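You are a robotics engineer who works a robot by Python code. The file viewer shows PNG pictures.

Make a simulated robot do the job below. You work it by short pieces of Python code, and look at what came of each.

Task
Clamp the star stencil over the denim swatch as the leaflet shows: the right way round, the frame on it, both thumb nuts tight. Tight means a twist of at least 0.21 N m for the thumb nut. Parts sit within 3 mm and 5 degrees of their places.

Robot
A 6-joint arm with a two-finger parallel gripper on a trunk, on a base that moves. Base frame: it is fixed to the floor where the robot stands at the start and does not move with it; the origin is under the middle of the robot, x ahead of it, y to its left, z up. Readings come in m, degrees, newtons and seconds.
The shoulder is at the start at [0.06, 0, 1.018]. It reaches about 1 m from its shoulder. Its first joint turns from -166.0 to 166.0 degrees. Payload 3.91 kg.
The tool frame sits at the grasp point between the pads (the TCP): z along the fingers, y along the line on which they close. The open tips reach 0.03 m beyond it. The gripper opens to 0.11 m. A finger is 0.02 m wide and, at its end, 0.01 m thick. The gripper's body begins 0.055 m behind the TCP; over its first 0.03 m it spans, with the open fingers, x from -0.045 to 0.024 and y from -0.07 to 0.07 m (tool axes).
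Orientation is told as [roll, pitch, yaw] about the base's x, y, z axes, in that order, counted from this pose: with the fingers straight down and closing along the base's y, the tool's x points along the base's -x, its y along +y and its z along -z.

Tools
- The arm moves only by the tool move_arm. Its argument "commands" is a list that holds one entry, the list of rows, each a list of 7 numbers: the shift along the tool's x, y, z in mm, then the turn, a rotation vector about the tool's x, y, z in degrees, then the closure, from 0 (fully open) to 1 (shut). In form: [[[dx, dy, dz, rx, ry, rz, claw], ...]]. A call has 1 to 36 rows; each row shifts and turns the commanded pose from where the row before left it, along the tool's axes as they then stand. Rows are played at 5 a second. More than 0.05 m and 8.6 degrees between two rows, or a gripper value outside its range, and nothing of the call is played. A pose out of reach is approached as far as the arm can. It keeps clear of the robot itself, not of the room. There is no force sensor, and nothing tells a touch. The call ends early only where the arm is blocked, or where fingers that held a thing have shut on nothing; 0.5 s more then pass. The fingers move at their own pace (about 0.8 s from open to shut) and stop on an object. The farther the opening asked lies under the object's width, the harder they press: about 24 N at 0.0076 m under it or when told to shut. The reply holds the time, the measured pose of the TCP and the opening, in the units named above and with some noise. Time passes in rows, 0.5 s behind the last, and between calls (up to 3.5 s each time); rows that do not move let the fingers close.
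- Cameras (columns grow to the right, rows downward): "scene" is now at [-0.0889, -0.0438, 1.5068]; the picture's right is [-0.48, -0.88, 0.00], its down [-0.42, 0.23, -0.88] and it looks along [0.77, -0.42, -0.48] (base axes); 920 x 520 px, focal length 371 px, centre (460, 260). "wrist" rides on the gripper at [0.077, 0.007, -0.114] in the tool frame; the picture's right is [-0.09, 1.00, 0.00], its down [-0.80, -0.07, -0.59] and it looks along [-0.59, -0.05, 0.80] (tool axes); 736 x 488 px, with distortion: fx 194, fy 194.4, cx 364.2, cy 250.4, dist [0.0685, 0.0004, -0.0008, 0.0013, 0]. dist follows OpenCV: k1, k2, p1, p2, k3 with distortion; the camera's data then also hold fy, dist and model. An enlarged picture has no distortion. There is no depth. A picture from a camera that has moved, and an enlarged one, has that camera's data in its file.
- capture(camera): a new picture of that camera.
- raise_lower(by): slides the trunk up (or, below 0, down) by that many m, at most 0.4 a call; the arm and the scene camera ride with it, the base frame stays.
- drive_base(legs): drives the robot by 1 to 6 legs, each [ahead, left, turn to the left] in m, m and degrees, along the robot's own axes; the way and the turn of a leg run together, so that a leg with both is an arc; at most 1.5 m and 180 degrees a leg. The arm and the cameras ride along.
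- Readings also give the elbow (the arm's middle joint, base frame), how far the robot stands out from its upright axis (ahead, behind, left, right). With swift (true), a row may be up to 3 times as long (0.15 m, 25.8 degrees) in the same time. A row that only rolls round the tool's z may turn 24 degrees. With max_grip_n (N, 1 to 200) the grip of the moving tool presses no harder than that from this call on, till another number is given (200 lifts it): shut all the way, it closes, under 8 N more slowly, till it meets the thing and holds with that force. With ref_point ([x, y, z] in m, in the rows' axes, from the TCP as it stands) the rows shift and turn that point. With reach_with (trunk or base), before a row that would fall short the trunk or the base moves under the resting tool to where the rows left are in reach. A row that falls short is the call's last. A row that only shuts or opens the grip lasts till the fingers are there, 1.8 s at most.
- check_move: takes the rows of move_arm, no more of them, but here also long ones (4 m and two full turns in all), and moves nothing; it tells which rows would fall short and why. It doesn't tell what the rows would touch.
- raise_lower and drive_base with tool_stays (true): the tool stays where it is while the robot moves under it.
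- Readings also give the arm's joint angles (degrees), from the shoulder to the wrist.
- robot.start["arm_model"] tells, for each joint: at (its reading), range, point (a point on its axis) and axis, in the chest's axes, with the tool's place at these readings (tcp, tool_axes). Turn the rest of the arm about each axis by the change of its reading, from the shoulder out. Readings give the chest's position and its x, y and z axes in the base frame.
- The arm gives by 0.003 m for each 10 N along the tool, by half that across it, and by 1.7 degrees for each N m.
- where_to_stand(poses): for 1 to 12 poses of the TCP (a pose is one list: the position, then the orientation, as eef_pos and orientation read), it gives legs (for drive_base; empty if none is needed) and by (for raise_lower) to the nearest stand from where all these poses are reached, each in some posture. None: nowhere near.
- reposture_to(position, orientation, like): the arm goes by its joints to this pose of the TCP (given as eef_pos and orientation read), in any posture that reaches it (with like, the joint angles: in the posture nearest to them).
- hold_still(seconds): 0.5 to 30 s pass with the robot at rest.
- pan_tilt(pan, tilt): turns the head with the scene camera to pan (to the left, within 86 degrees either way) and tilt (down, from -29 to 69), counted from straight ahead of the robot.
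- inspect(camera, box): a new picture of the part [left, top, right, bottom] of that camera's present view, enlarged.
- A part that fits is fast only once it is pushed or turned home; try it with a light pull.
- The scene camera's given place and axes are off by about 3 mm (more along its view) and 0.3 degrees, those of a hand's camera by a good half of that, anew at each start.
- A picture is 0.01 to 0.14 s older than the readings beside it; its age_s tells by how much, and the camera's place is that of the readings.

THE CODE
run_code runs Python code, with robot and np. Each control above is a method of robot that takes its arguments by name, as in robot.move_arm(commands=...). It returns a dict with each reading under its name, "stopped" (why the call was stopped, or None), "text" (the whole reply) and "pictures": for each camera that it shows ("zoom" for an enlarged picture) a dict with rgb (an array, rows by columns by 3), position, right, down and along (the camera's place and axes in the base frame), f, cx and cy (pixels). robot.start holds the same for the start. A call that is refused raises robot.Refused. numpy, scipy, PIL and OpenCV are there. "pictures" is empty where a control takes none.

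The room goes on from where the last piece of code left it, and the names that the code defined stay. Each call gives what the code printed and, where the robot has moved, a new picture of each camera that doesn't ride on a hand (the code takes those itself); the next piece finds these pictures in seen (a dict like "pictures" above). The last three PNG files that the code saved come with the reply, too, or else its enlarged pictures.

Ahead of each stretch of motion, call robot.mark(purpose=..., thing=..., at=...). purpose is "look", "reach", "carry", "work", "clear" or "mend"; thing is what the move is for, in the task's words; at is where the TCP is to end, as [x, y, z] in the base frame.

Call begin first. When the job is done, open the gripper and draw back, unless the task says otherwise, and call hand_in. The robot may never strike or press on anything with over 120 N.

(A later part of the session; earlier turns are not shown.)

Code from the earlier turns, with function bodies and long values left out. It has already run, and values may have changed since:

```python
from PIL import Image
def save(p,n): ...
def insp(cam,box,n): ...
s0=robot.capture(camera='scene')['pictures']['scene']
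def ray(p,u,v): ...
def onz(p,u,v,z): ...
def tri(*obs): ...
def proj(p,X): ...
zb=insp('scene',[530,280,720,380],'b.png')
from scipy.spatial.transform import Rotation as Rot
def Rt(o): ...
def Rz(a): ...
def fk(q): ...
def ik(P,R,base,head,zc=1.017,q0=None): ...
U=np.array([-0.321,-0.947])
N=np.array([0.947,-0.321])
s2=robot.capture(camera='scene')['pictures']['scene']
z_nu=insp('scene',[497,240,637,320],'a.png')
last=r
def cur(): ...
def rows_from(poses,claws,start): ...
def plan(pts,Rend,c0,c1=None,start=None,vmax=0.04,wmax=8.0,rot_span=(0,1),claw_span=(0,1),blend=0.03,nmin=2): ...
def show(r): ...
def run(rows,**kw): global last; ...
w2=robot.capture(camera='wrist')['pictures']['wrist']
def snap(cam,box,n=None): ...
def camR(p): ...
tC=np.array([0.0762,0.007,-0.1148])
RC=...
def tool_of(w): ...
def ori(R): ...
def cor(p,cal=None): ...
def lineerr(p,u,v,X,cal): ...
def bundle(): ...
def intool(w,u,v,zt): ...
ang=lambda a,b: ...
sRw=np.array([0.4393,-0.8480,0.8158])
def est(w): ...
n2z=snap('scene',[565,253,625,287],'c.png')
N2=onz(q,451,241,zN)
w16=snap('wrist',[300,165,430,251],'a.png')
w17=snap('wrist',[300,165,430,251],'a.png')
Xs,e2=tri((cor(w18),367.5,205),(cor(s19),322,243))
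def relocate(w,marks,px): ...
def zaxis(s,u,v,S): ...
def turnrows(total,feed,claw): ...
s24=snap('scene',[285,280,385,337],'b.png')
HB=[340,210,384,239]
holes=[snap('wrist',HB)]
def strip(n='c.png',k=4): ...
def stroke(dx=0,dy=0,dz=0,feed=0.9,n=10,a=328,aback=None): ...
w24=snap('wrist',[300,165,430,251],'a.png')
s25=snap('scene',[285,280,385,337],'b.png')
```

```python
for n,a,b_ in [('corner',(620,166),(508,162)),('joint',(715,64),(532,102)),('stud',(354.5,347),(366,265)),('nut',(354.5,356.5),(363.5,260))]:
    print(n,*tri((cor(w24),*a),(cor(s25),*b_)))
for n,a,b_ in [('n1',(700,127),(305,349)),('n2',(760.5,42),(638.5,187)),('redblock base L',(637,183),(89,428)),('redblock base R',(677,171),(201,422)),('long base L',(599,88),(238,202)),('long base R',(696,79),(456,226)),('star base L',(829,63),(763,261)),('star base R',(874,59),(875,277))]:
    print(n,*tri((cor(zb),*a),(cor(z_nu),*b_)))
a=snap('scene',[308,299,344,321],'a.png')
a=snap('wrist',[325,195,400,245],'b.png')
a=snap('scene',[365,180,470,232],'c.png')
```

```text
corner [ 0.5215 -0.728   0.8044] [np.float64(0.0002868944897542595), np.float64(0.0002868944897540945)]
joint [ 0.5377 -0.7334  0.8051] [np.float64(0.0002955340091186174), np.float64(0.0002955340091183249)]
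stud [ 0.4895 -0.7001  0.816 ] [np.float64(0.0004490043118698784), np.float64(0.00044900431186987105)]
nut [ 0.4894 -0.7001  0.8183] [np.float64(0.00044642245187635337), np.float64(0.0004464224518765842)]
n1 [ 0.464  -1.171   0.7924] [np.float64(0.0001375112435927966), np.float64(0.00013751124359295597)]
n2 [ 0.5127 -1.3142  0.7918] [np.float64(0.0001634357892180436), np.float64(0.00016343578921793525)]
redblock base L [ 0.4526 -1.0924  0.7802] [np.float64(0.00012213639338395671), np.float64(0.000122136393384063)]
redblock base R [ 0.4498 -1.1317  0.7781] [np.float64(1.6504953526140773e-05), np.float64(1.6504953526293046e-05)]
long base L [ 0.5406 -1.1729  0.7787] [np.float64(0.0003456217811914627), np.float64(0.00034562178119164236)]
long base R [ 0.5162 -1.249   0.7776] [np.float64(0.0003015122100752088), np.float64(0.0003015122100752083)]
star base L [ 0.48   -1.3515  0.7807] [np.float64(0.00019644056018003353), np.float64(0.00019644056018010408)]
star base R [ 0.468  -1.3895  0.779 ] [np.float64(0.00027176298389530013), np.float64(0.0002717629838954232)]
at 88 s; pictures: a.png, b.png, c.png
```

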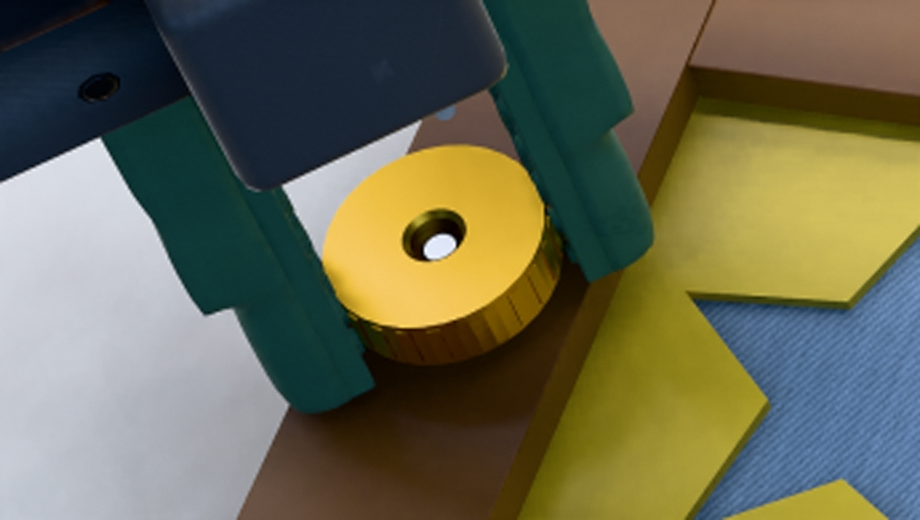

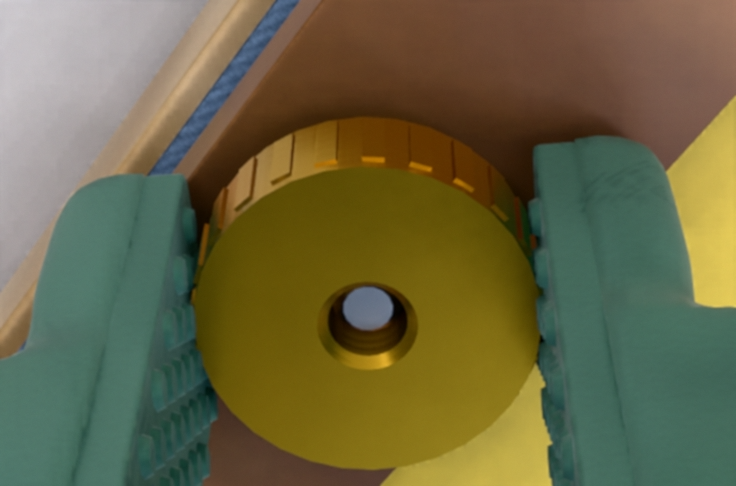

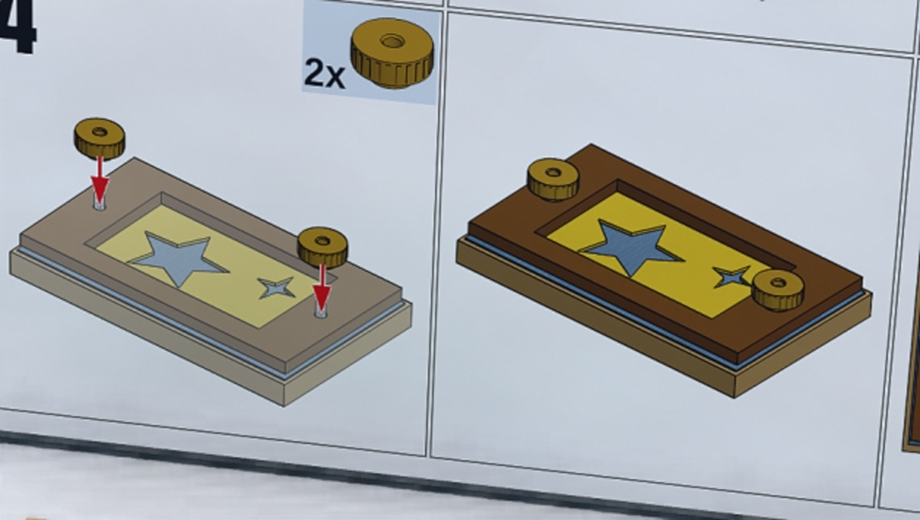

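```python
KB=[325,195,400,245];WB=[300,110,560,282]
def state():
    return dict(k=snap('wrist',KB),w=snap('wrist',WB),s=snap('scene',[285,280,385,337]),r={k:v for k,v in last.items() if k!='pictures'})
S=[state()]
back=turnrows(-83,0,0.64);back[-1][6]=0.68
run([[0,0,0,0,0,0,0.64],[-0.3,0,-0.6,0,0,-7,0.64]]+back+[[0,0,0,0,0,0,1]],max_grip_n=200)
S.append(state());print(ori(tool_of(S[-1]['w'])[1]))
run([[0,0,0,0,0,3,1]]*4)
S.append(state());print(ori(tool_of(S[-1]['w'])[1]))
save(S[1]['k'],'a.png');save(S[2]['k'],'b.png');Image.fromarray(np.hstack([S[1]['w']['rgb'],S[2]['w']['rgb']])).save('c.png')
```

```text
t 90.8 pos [0.4881, -0.7, 0.8394] ori [0.3, 0.0, -66.9] w 0.0269 q [47.1, 41.6, 0.0, 105.1, 0.0, 33.0, 75.6] stopped None chest [0.0445, -0.7475, 1.0188] [("joints allow a turn about the tool's z of", [90.0, -240.0])]
[  0.3239  -0.0865 -66.9463]
t 91.9 pos [0.4881, -0.6999, 0.8393] ori [0.2, 0.2, -78.1] w 0.0267 q [47.2, 41.6, 0.0, 104.9, 0.3, 33.3, 86.4] stopped None chest [0.0445, -0.7473, 1.0187] [("joints allow a turn about the tool's z of", [80.0, -260.0])]
[  0.1615   0.2309 -78.1182]
at 92 s; pictures: scene, a.png, b.png, c.png
```

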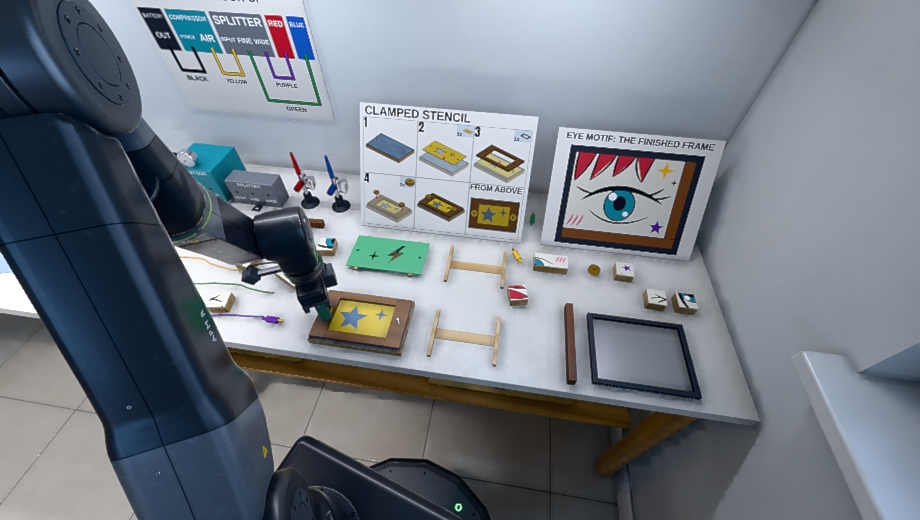

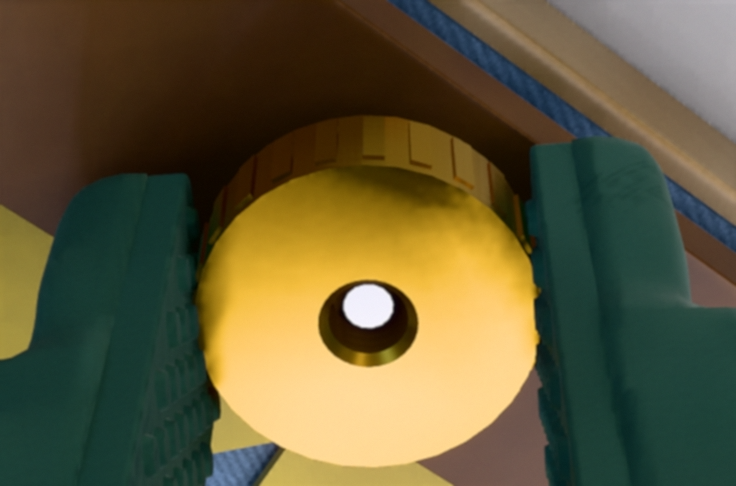

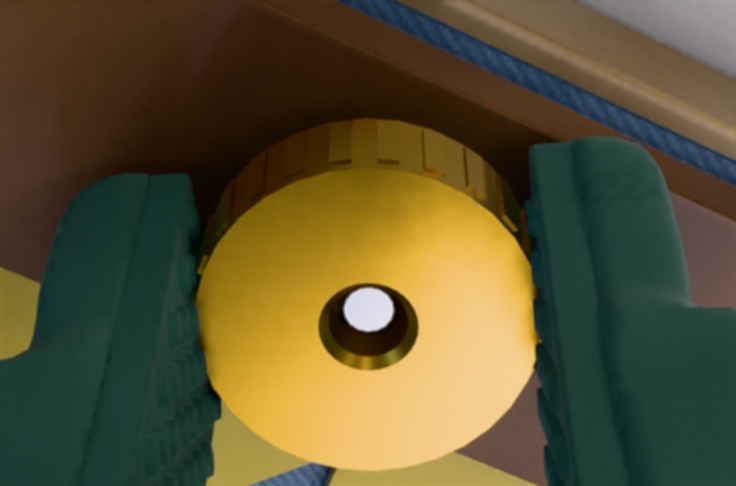

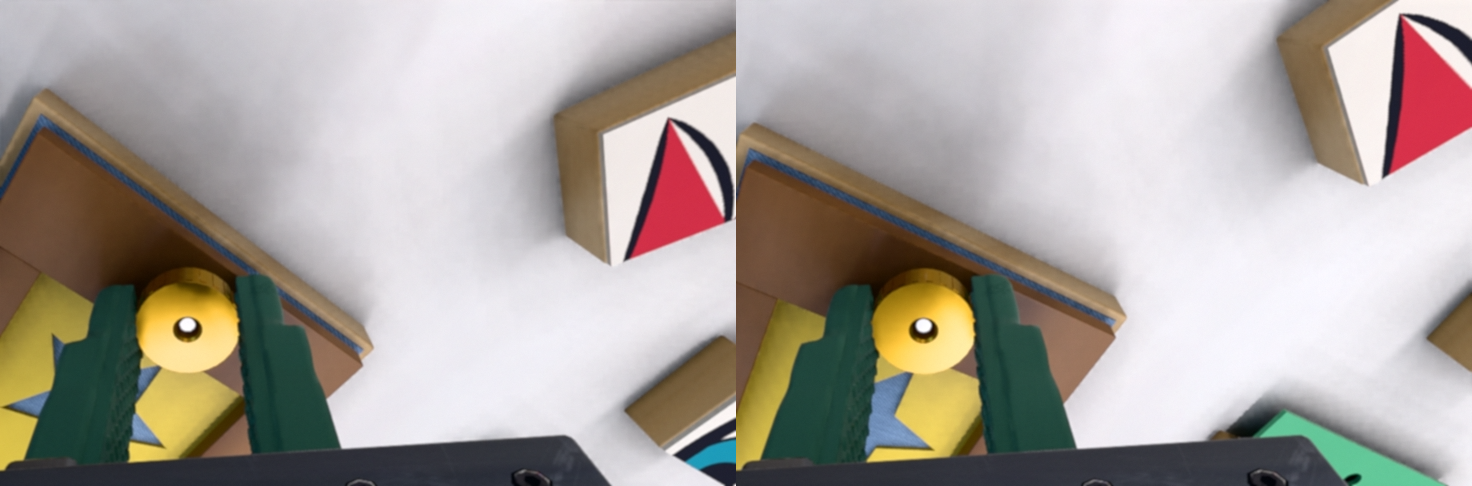

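```python
run([[0,0,0,0,0,7.5,1]]*5)
S.append(state());print(ori(tool_of(S[-1]['w'])[1]))
save(S[-1]['k'],'a.png');save(S[-1]['s'],'b.png')
```

```text
t 93.2 pos [0.4871, -0.7019, 0.8391] ori [0.2, 0.2, -116.1] w 0.0269 q [47.3, 41.6, 0.0, 105.1, 0.1, 33.0, 124.5] stopped None chest [0.0442, -0.7476, 1.0188] [("joints allow a turn about the tool's z of", [40.0, -290.0])]
[   0.2385    0.1978 -116.0577]
at 93 s; pictures: scene, a.png, b.png
```

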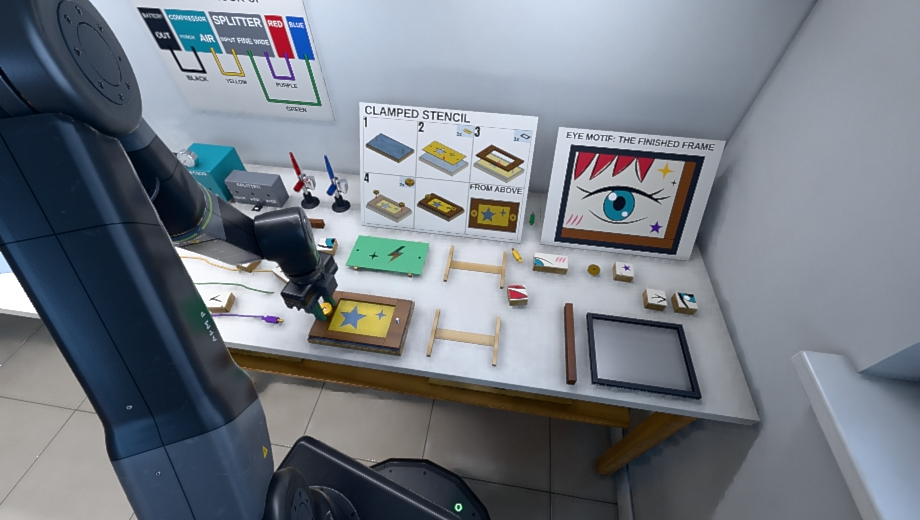

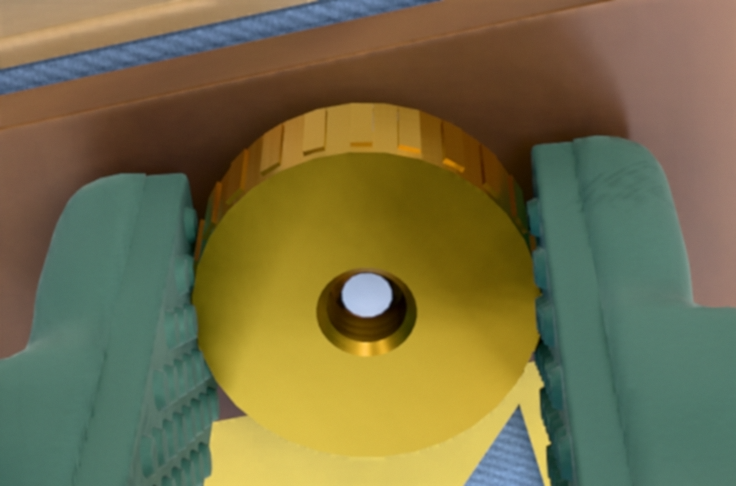

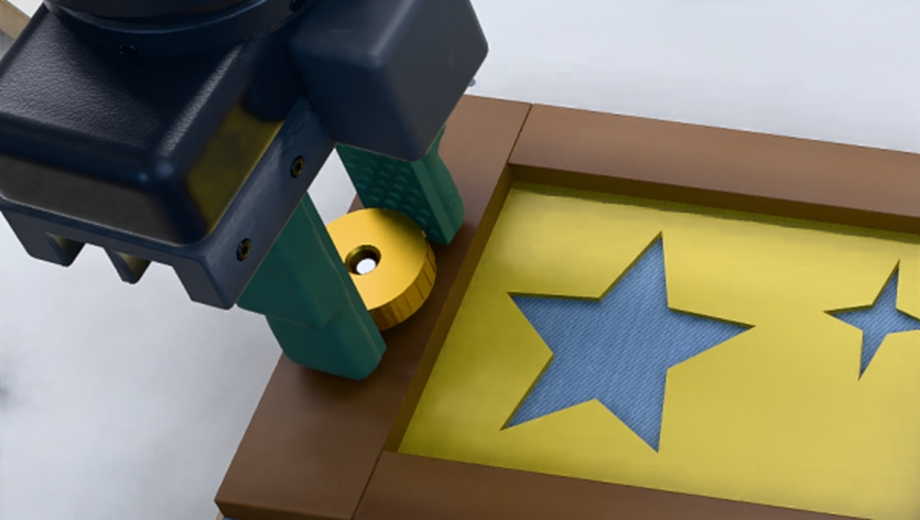

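```python
Lf=[]
for a,b_ in [((636,206),(559,127)),((721,201),(725,141)),((643,281),(541,244)),((727,272),(690,260))]:
    X,e=tri((cor(s0),*a),(cor(s2),*b_));Lf.append(X);print(X,np.round(e,4),'rel to nut2 u,n:',(X-N2)[:2]@U,(X-N2)[:2]@N)
# gripper body's half width, from the wrist picture
print([intool(w2,*u,z) for u in [(112,440),(620,425)] for z in (-.085,-.095)])
for y in (35,10,-18):
    print(ik([N2[0],N2[1],.814],Rt([0,0,y]),[.0445,-.7495],55.85),ik([N2[0],N2[1],.875],Rt([0,0,y]),[.0445,-.7495],55.85))
```

```text
[ 0.7532 -1.2613  1.0246] [0.0005 0.0005] rel to nut2 u,n: -0.1275812054968838 0.21122941821071792
[ 0.6318 -1.5961  1.0279] [0.0015 0.0015] rel to nut2 u,n: 0.2285134617684137 0.20374476686826565
[ 0.6217 -1.2202  0.7775] [0.0008 0.0008] rel to nut2 u,n: -0.12420290049806469 0.07355059877443365
[ 0.5081 -1.567   0.7786] [0.0001 0.0001] rel to nut2 u,n: 0.240620649537921 0.07728188645986103
[array([-0.0369, -0.1124, -0.085 ]), array([ 0.0046, -0.0686, -0.095 ]), array([-0.0343,  0.0957, -0.085 ]), array([ 0.0062,  0.0637, -0.095 ])]
(array([105.6,  78.4,   0. ,  25.2,  -0. ,  76.4, -84.7]), 0.0) (array([105.6,  74.3,   0. ,  24. ,  -0. ,  81.7, -84.7]), 0.0)
(array([105.6,  78.4,   0. ,  25.2,  -0. ,  76.4, -59.7]), 0.0) (array([105.6,  74.3,   0. ,  24. ,  -0. ,  81.7, -59.7]), 0.0)
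(array([105.6,  78.4,   0. ,  25.2,  -0. ,  76.4, -31.7]), 0.0) (array([105.6,  74.3,   0. ,  24.1,  -0. ,  81.7, -31.7]), 0.0)
at 93 s; pictures: none, as the robot has not moved
```

```python
robot.mark(purpose='clear',thing='thumb nut',at=[0.4886,-0.700,0.839])
run([[0,0,0,0,0,0,0.55]])
S.append(state());print(ori(tool_of(S[-1]['w'])[1]));save(S[-1]['k'],'c.png')
st=est(S[-1]['w'])
g=N2+[0.0002,-0.0003,0];g[2]=0.832;R2=Rt([0,0,35])
robot.mark(purpose='reach',thing='thumb nut',at=[float(g[0]),float(g[1]),0.814])
rows=plan([[st[0][0],st[0][1],0.88],[g[0],g[1],0.88],g],R2,0.55,0.52,start=st,blend=0.03,vmax=0.045,wmax=8.4);print(len(rows))
run(rows)
w30=snap('wrist',[300,165,430,251],'a.png');print(tool_of(w30)[0],ori(tool_of(w30)[1]))
s30=snap('scene',[545,225,655,290],'b.png')
```

```text
t 94.2 pos [0.4869, -0.7007, 0.838] ori [0.1, 0.3, -116.3] w 0.0499 q [47.3, 41.7, 0.0, 105.0, 0.2, 33.1, 124.7] stopped None chest [0.0443, -0.7474, 1.0187] [("joints allow a turn about the tool's z of", [40.0, -290.0])]
[   0.1286    0.222  -116.4181]
21
t 99.6 pos [0.5115, -1.313, 0.8334] ori [0.0, 0.1, 35.0] w 0.0531 q [105.6, 76.9, 0.0, 25.1, -0.1, 78.0, -84.8] stopped None chest [0.0439, -0.7492, 1.0177] [("joints allow a turn about the tool's z of", [250.0, -80.0])]
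[ 0.5117 -1.3137  0.8336] [ 0.149   0.0809 34.9983]
at 100 s; pictures: scene, c.png, a.png, b.png
```

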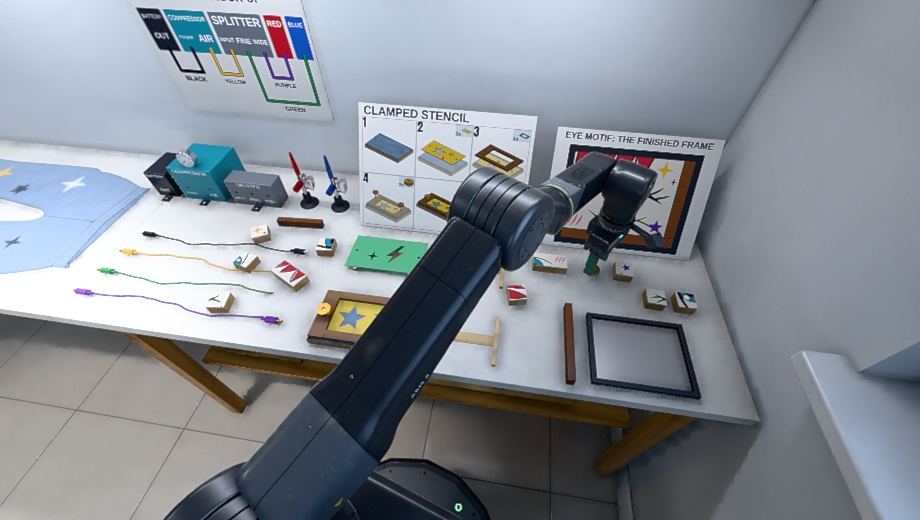

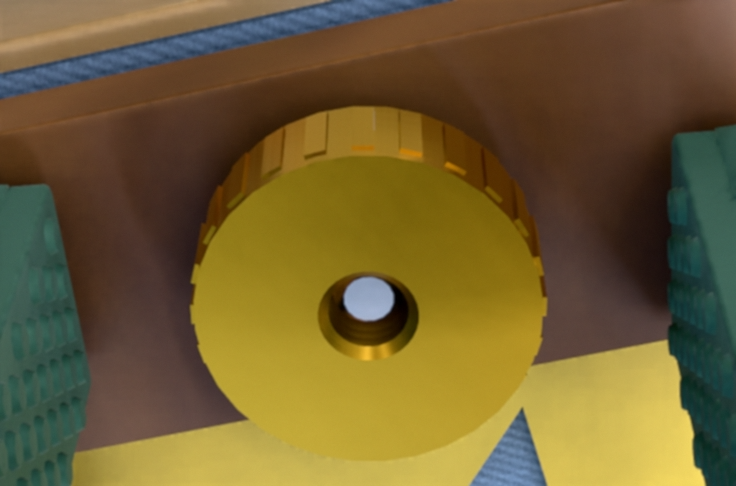

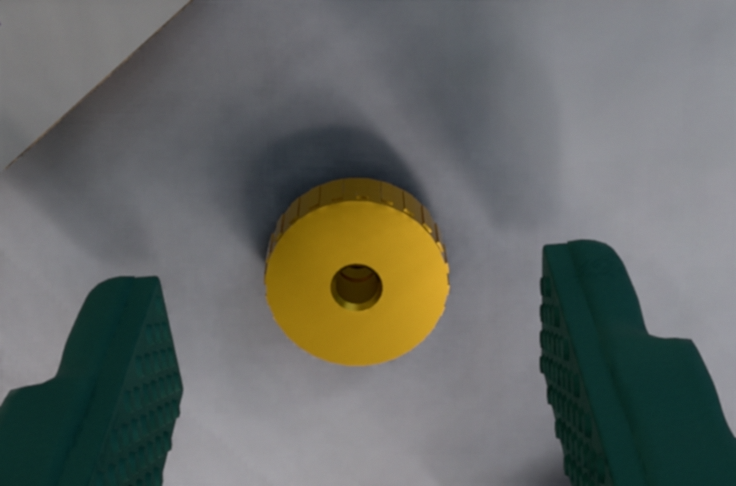

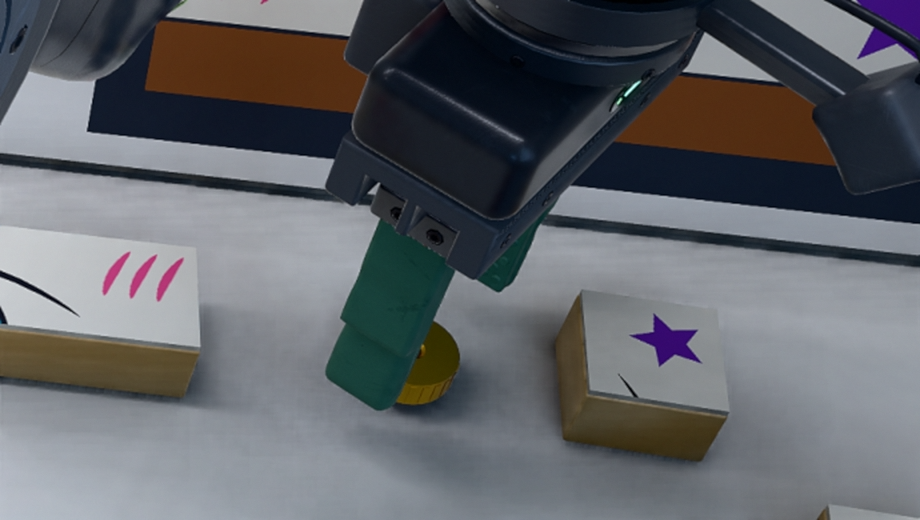

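```python
for zt in (.039,.040,.041,.042):
    print(zt,intool(w30,356.5,287,zt),np.linalg.norm(intool(w30,350,200,zt)-intool(w30,363,366,zt)),(intool(w30,350,200,zt)+intool(w30,363,366,zt))/2)
print('ref',np.linalg.norm(intool(w16,360,236,.028)-intool(w16,373,409,.028)),np.linalg.norm(intool(w17,347,260,.0209)-intool(w17,361,436,.0209)))
print(tri((cor(w30),356.5,287),(cor(n2z),451,241)))
```

```text
0.039 [0.0007 0.0001 0.039 ] 0.027692212166612728 [0.0006 0.0002 0.039 ]
0.04 [0.0001 0.0001 0.04  ] 0.027875044148678824 [0.0001 0.0001 0.04  ]
0.041 [-0.0004  0.      0.041 ] 0.02805787613074492 [-0.0004  0.0001  0.041 ]
0.042 [-0.0009 -0.      0.042 ] 0.028240708112811017 [-0.0009  0.      0.042 ]
ref 0.028081899170290973 0.027987966233590653
(array([ 0.5115, -1.3136,  0.7931]), [np.float64(0.00012970799366674324), np.float64(0.00012970799366660967)])
at 100 s; pictures: none, as the robot has not moved
```

```python
run([[0,0,6,0,0,0,0.52],[0,0.2,8.5,0,0,0,0.56],[0,0,4.7,0,0,0,0.64],[0,0,0,0,0,0,1.0]])
w31=snap('wrist',[300,165,430,251],'c.png');print(tool_of(w31)[0],ori(tool_of(w31)[1]))
assert 0.025<last['gripper_width']<0.029
robot.mark(purpose='carry',thing='thumb nut',at=[float(sRw[0]),float(sRw[1]),0.847])
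st=est(w31)
qq,_=ik([sRw[0],sRw[1],.85],Rt([0,0,150]),[.044,-.7478],55.85);yawR=150+(qq[6]+162.5);print(qq,yawR);RnR=Rt([0,0,yawR])
rows=plan([[st[0][0],st[0][1],0.889],[sRw[0],sRw[1],0.889]],RnR,1,start=st,blend=0.035,vmax=0.04,rot_span=(0.07,1),wmax=8.4);print(len(rows))
run(rows)
w32=snap('wrist',[300,165,430,251],'a.png');print(tool_of(w32)[0],ori(tool_of(w32)[1]))
w32w=snap('wrist',[240,140,440,272])
s32=snap('scene',[330,275,450,345],'b.png')
```

```text
t 101.0 pos [0.5114, -1.3126, 0.8139] ori [0.2, 0.0, 35.1] w 0.027 q [105.6, 78.4, 0.0, 25.0, 0.0, 76.8, -84.8] stopped None chest [0.0439, -0.7492, 1.0177] [("joints allow a turn about the tool's z of", [250.0, -80.0])]
[ 0.5115 -1.3143  0.8149] [ 0.3476  0.0423 35.1291]
[  68.7   38.9    0.   107.9   -0.1   33.3 -162.8] 149.7
18
t 105.6 pos [0.439, -0.8474, 0.8854] ori [0.3, 0.3, 149.6] w 0.0269 q [68.4, 33.8, 0.0, 107.3, -0.6, 38.6, -161.8] stopped None chest [0.044, -0.7472, 1.0171] [("joints allow a turn about the tool's z of", [330.0, -10.0])]
[ 0.4435 -0.8458  0.8868] [  0.2007   0.3376 149.6026]
at 106 s; pictures: scene, c.png, a.png, b.png
```

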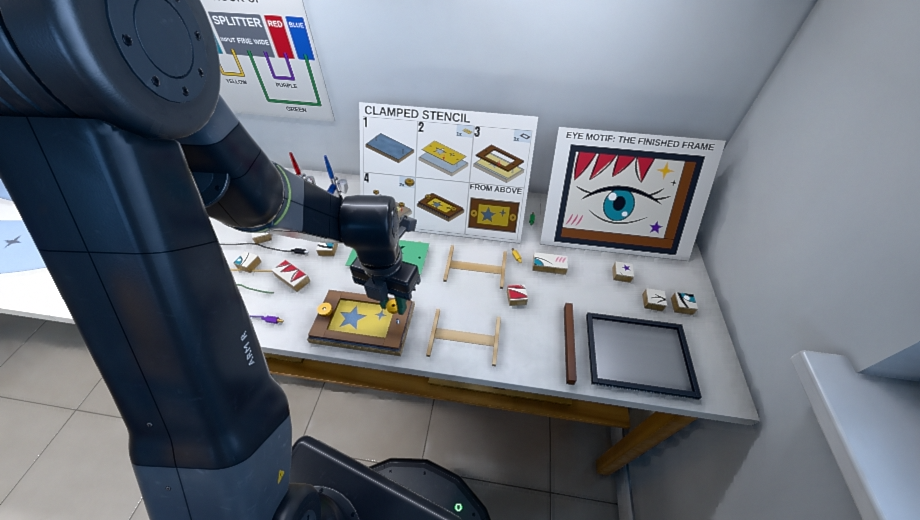

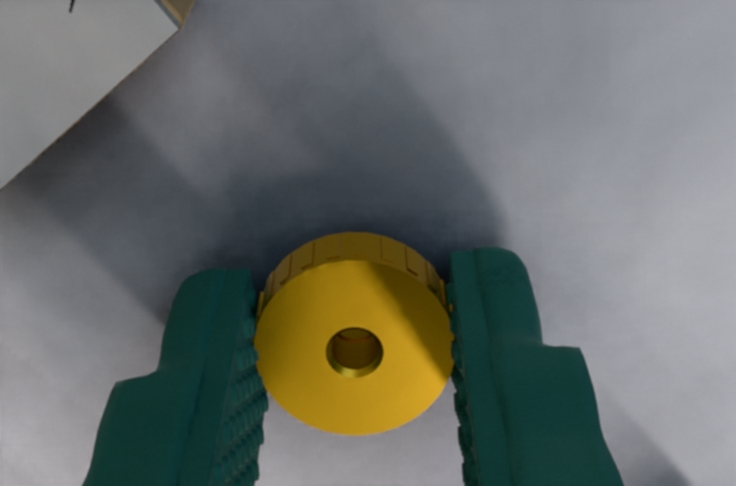

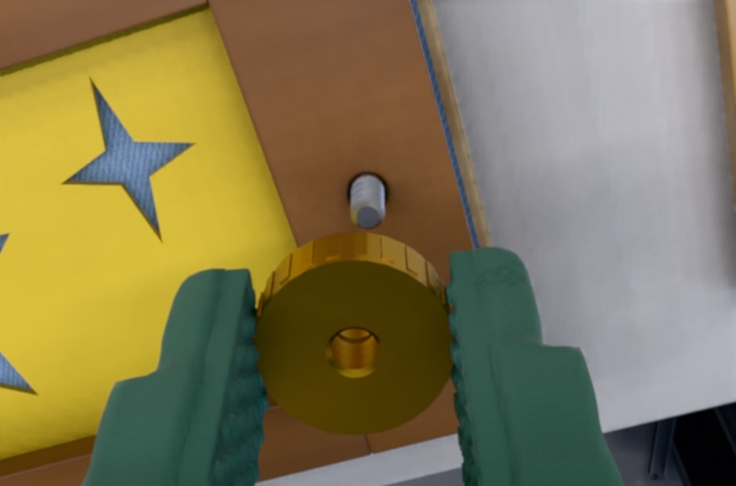

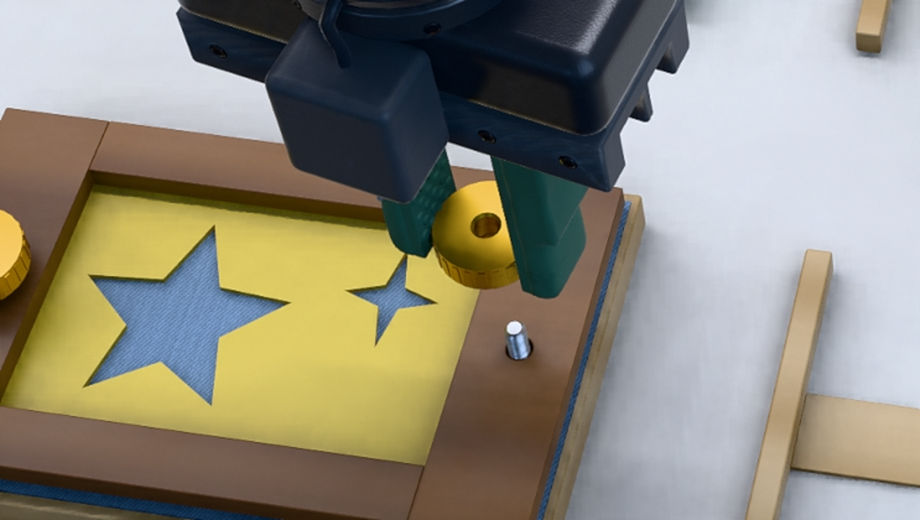

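```python
Xn,e1=tri((cor(w32),354.5,352),(cor(s32),486,225));XsR,e2=tri((cor(w32),368,216.5),(cor(s32),514,327.5));print(Xn,e1,XsR,e2,XsR-Xn)
p,R=tool_of(w32);tn=R.T@(Xn-p);print(tn)
Rg=Rot.from_matrix([R,RnR]).mean().as_matrix()
goal=XsR+[0,0,0.016]-Rg@tn
run(plan([goal],Rg,1,start=(p,R),vmax=0.014))
w33=snap('wrist',[240,140,440,272],'a.png');print(tool_of(w33)[0],ori(tool_of(w33)[1]))
s33=snap('scene',[330,275,450,345],'b.png');save(w32w,'c.png')
```

```text
[ 0.4422 -0.8457  0.8633] [np.float64(0.0008044359836207832), np.float64(0.000804435983620594)] [ 0.4404 -0.8469  0.814 ] [np.float64(0.0006747647200889335), np.float64(0.0006747647200893526)] [-0.0018 -0.0012 -0.0493]
[-0.0013  0.0005  0.0235]
t 106.8 pos [0.4375, -0.8468, 0.8533] ori [0.3, 0.3, 149.6] w 0.0269 q [68.5, 38.2, 0.0, 108.6, -0.7, 32.9, -161.7] stopped None chest [0.0441, -0.7471, 1.0171] [("joints allow a turn about the tool's z of", [330.0, -10.0])]
[ 0.4392 -0.8473  0.8537] [  0.2183   0.3432 149.7378]
at 107 s; pictures: scene, a.png, b.png, c.png
```

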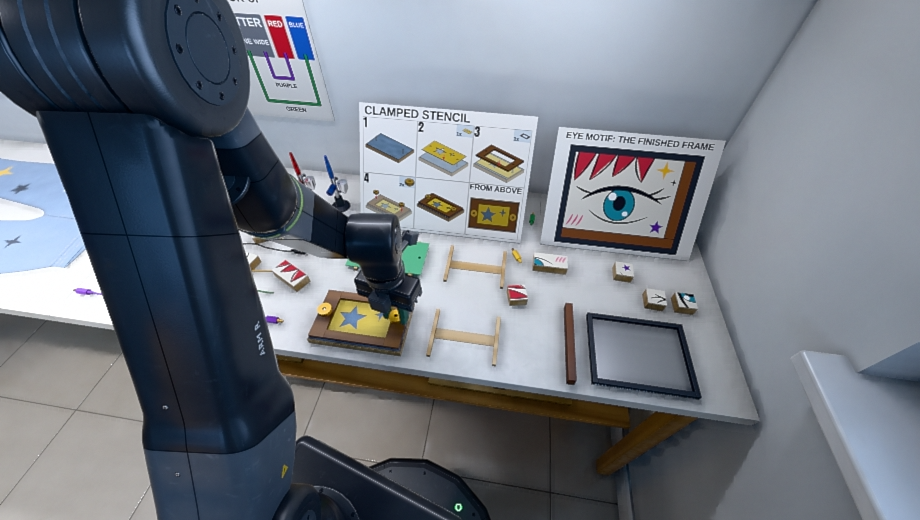

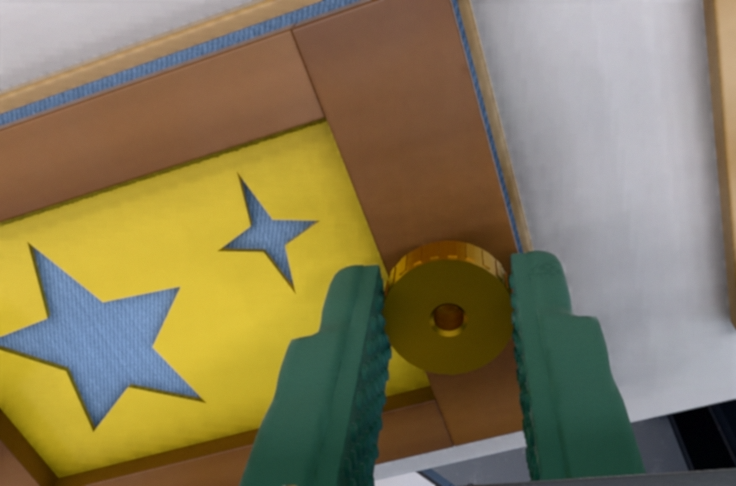

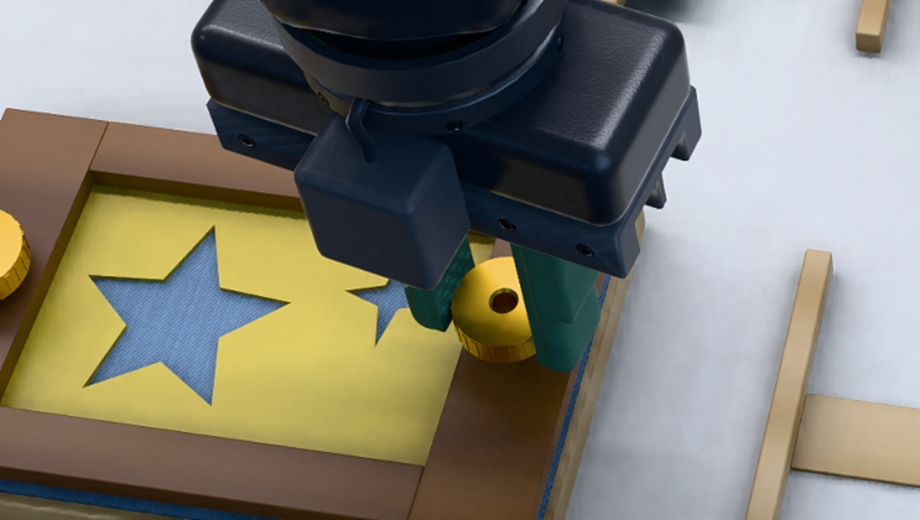

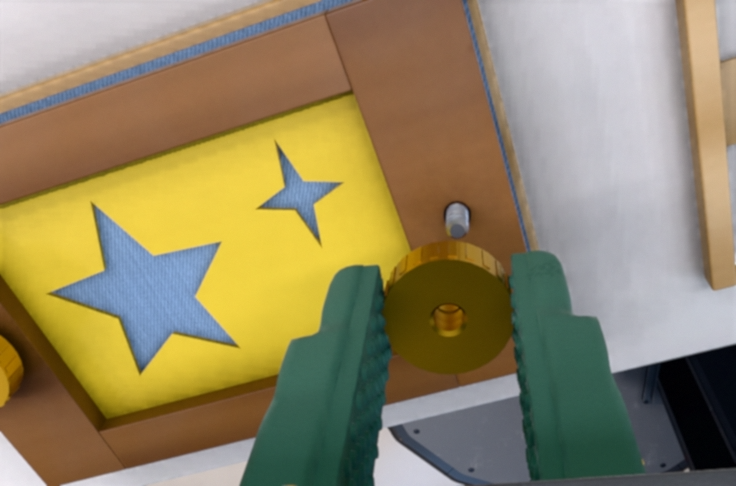

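```python
q=cor(s32)
XsR=onz(q,514,327.5,.8158)
Ms=[onz(q,*u,.7975) for u in [(215,225),(291,302),(212,406),(83,386),(88,275),(439,303),(376,346),(345,290)]]
px32=[(91,202),(221,242),(240,348),(139,375),(48,294),(343,182),(321,247),(256,208)]
px33=[(28,243),(180,287),(206,402),(93,431),None,(319,221),(295,293),(218,250)]
q32=relocate(w32w,Ms+[XsR]*3,px32+[(457.5,231.5)]*3)
M32=[onz(q32,*u,.7975) for u,v in zip(px32,px33) if v]+[onz(q32,275,140,.7975)]
q33=relocate(w33,M32,[v for v in px33 if v]+[(238,173)])
Xs_,e=tri((q32,457.5,231.5),(q,514,327.5))
Xn2,e2=tri((q33,448.5,320),(cor(s33),503,300));print(Xs_,e,Xn2,e2,RnR.T@(Xs_-Xn2))
print(RC@(camR(w33).T@(Xn2-q33['position']+(cor(w33)['position']-w33['position'])))+tC)
```

```text
shift [-0.0023 -0.0011  0.0004] res 2.064923310299662
shift [-0.0005 -0.      0.0006] res 0.9108559078115377
[ 0.4387 -0.8478  0.8165] [np.float64(4.048330497493515e-06), np.float64(4.0483304977116015e-06)] [ 0.4381 -0.8468  0.8323] [np.float64(0.00010494001963543063), np.float64(0.00010494001963522465)] [0.0011 0.0006 0.0158]
[-0.0009 -0.0003  0.0221]
at 107 s; pictures: none, as the robot has not moved
```

```python
run([[1.1,0.6,1.2,0,0,0,1],[0,0,1.7,0,0,0,1],[0,0,2,0,0,0,1],[0,0,1.9,0,0,0,1]])
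w34=snap('wrist',[240,140,440,272],'a.png');print(tool_of(w34)[0],ori(tool_of(w34)[1]))
s34=snap('scene',[330,275,450,345],'b.png')
```

```text
t 108.2 pos [0.4381, -0.8484, 0.8468] ori [0.0, 0.1, 149.8] w 0.0269 q [69.0, 39.3, 0.0, 108.2, 0.1, 32.2, -163.0] stopped None chest [0.0441, -0.7467, 1.017] [("joints allow a turn about the tool's z of", [330.0, -10.0])]
[ 0.4399 -0.8482  0.8476] [ -0.0334   0.1123 149.8369]
at 108 s; pictures: scene, a.png, b.png
```

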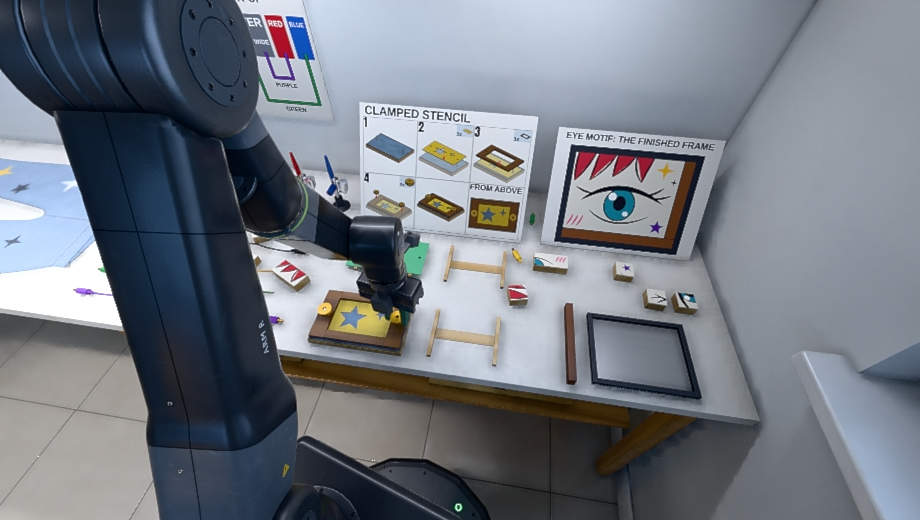

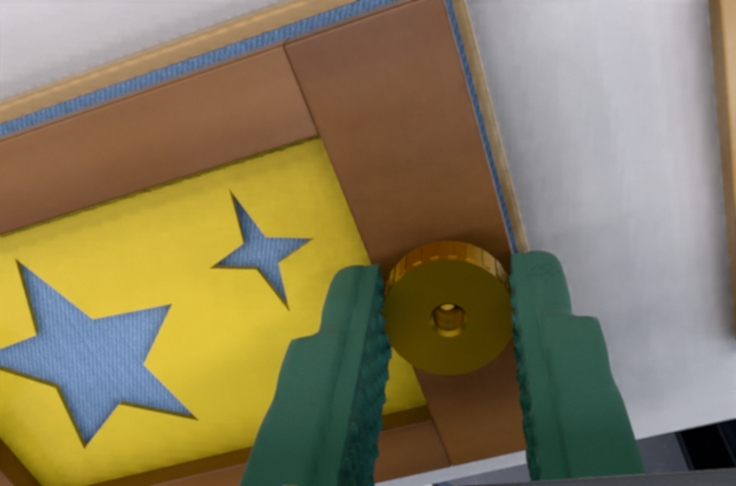

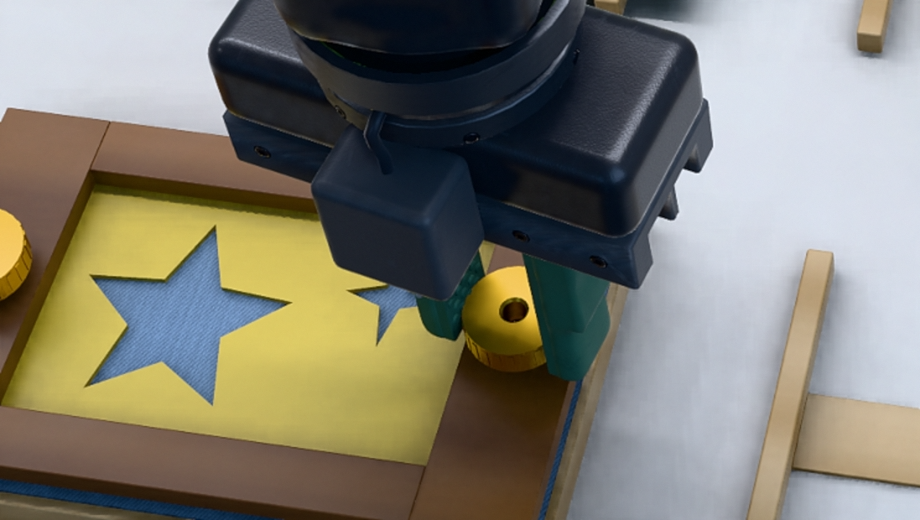

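```python
q34=relocate(w34,M32,[(16,259),(172,304),(198,419),(84,448),(313,238),(289,311),(210,267),(229,189)])
Xn3,e=tri((q34,448.5,320),(cor(s34),513.5,310));print(Xn3,e,Xs_-Xn3,zaxis(s34,513.5,310,XsR))
assert np.linalg.norm((Xs_-Xn3)[:2])<0.0012 and Xn3[2]-Xs_[2]<0.0112
robot.mark(purpose='work',thing='thumb nut',at=[0.439,-0.848,0.839])
run(turnrows(328,1.6,1))
holes=[snap('wrist',HB)];print(tool_of(holes[-1])[0],ori(tool_of(holes[-1])[1]))
w35=snap('wrist',[300,165,430,251],'a.png')
s35=snap('scene',[345,288,445,345],'b.png')
```

```text
shift [-0.0002 -0.0009  0.0002] res 1.5736311013098998
[ 0.4389 -0.8483  0.8252] [np.float64(7.079056205545341e-05), np.float64(7.079056205541163e-05)] [-0.0002  0.0005 -0.0088] (np.float64(0.8247928524817009), array([ 0.0001, -0.0005]))
t 111.5 pos [0.4389, -0.8478, 0.8439] ori [-0.1, -0.1, -178.4] w 0.0266 q [69.0, 39.7, 0.0, 108.0, 0.2, 32.2, 165.1] stopped None chest [0.0439, -0.747, 1.0181] [("joints allow a turn about the tool's z of", [0.0, -330.0])]
[ 0.4405 -0.8488  0.8434] [  -0.0088    0.0633 -178.3621]
at 111 s; pictures: scene, a.png, b.png
```

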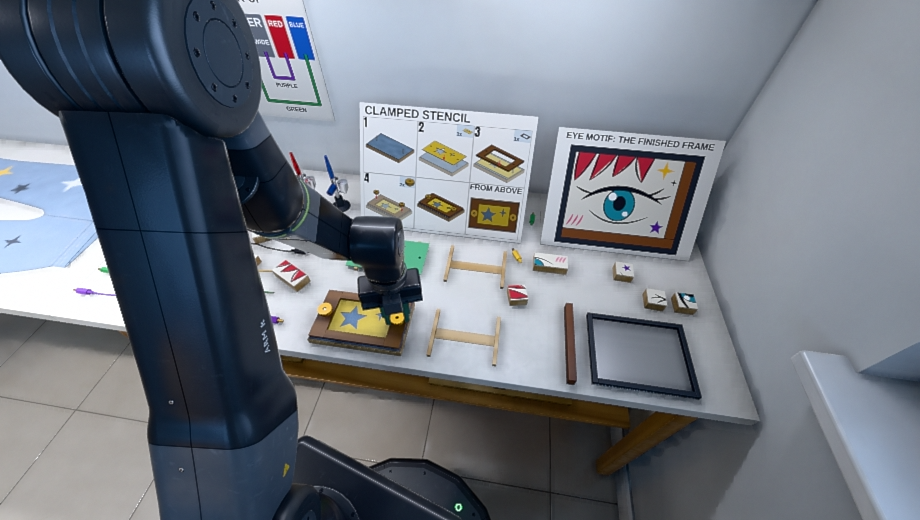

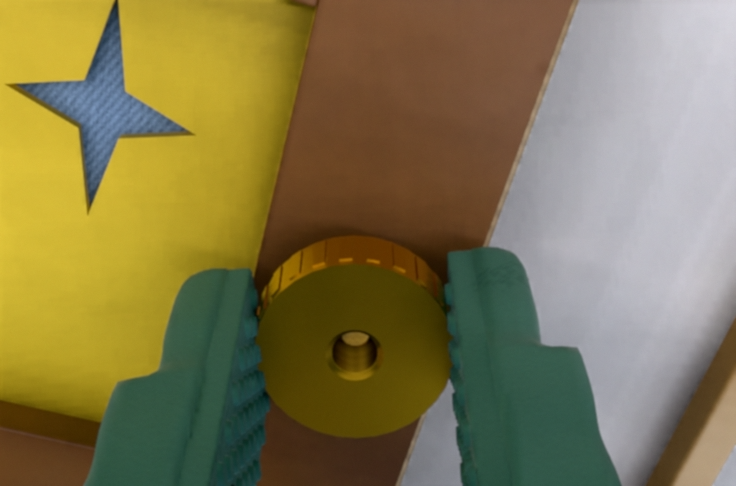

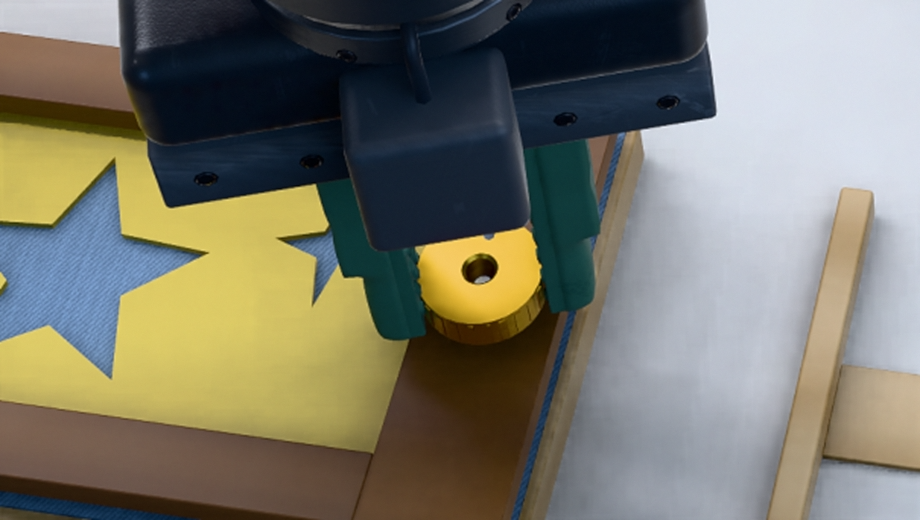

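```python
print(zaxis(s35,479.5,269,XsR))
stroke(dx=-0.4,dz=0,feed=0.8)
w36=snap('wrist',[300,165,430,251],'a.png')
s36=snap('scene',[345,288,445,345],'b.png');strip()
```

```text
(np.float64(0.8222728714105345), array([-0.    ,  0.0002]))
t 119.7 pos [0.4376, -0.8473, 0.8432] ori [-0.1, 0.2, -178.1] w 0.0267 q [69.1, 39.6, 0.0, 108.3, 0.3, 31.8, 164.7] stopped None chest [0.0442, -0.747, 1.0181] [("joints allow a turn about the tool's z of", [0.0, -330.0])]
[ 0.4398 -0.8477  0.8427] [  -0.0281    0.181  -178.3029]
at 120 s; pictures: scene, a.png, b.png, c.png
```

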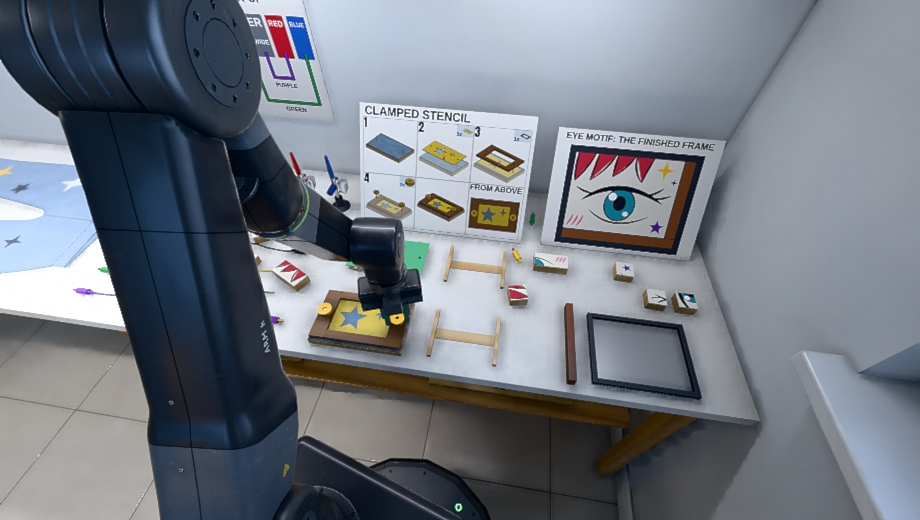

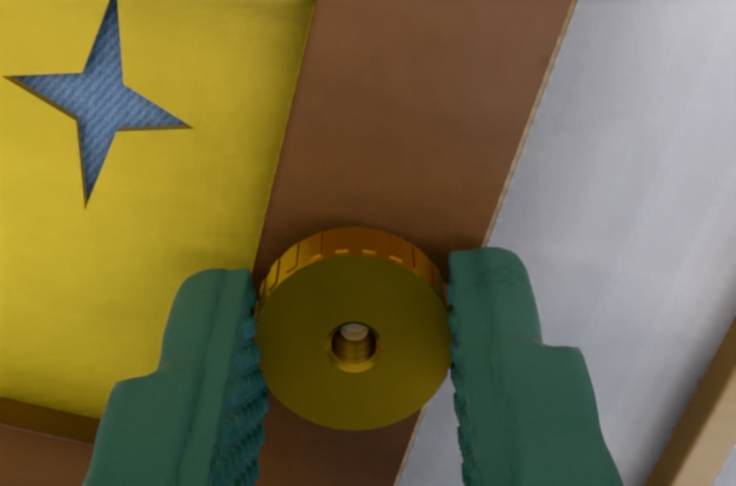

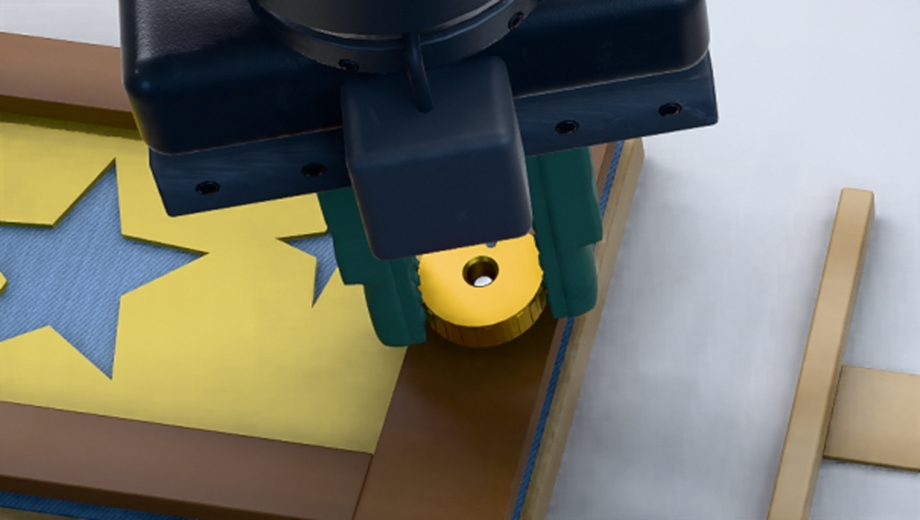

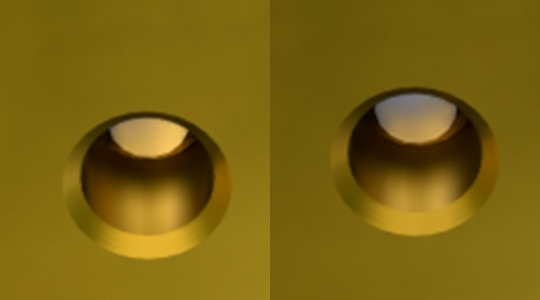

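```python
stroke(dx=0.6,dz=0,feed=0.8)
stroke(dx=0,dz=0,feed=0.8)
w36=snap('wrist',[300,165,430,251],'a.png')
s36=snap('scene',[345,288,445,345],'b.png');strip()
```

```text
t 128.1 pos [0.4377, -0.8478, 0.8423] ori [-0.1, -0.3, -178.5] w 0.0267 q [69.0, 40.0, 0.0, 107.9, 0.2, 32.4, 165.1] stopped None chest [0.044, -0.7469, 1.0181] [("joints allow a turn about the tool's z of", [0.0, -330.0])]
[ 0.4394 -0.8473  0.8424] [  -0.1366   -0.335  -178.6075]
t 136.5 pos [0.4367, -0.847, 0.8401] ori [-0.1, 0.2, -178.5] w 0.0267 q [69.1, 40.1, 0.0, 108.2, 0.5, 31.5, 164.8] stopped None chest [0.0439, -0.7469, 1.0181] [("joints allow a turn about the tool's z of", [0.0, -330.0])]
[ 0.4392 -0.848   0.8409] [  -0.1457    0.2422 -178.5227]
at 136 s; pictures: scene, a.png, b.png, c.png
```

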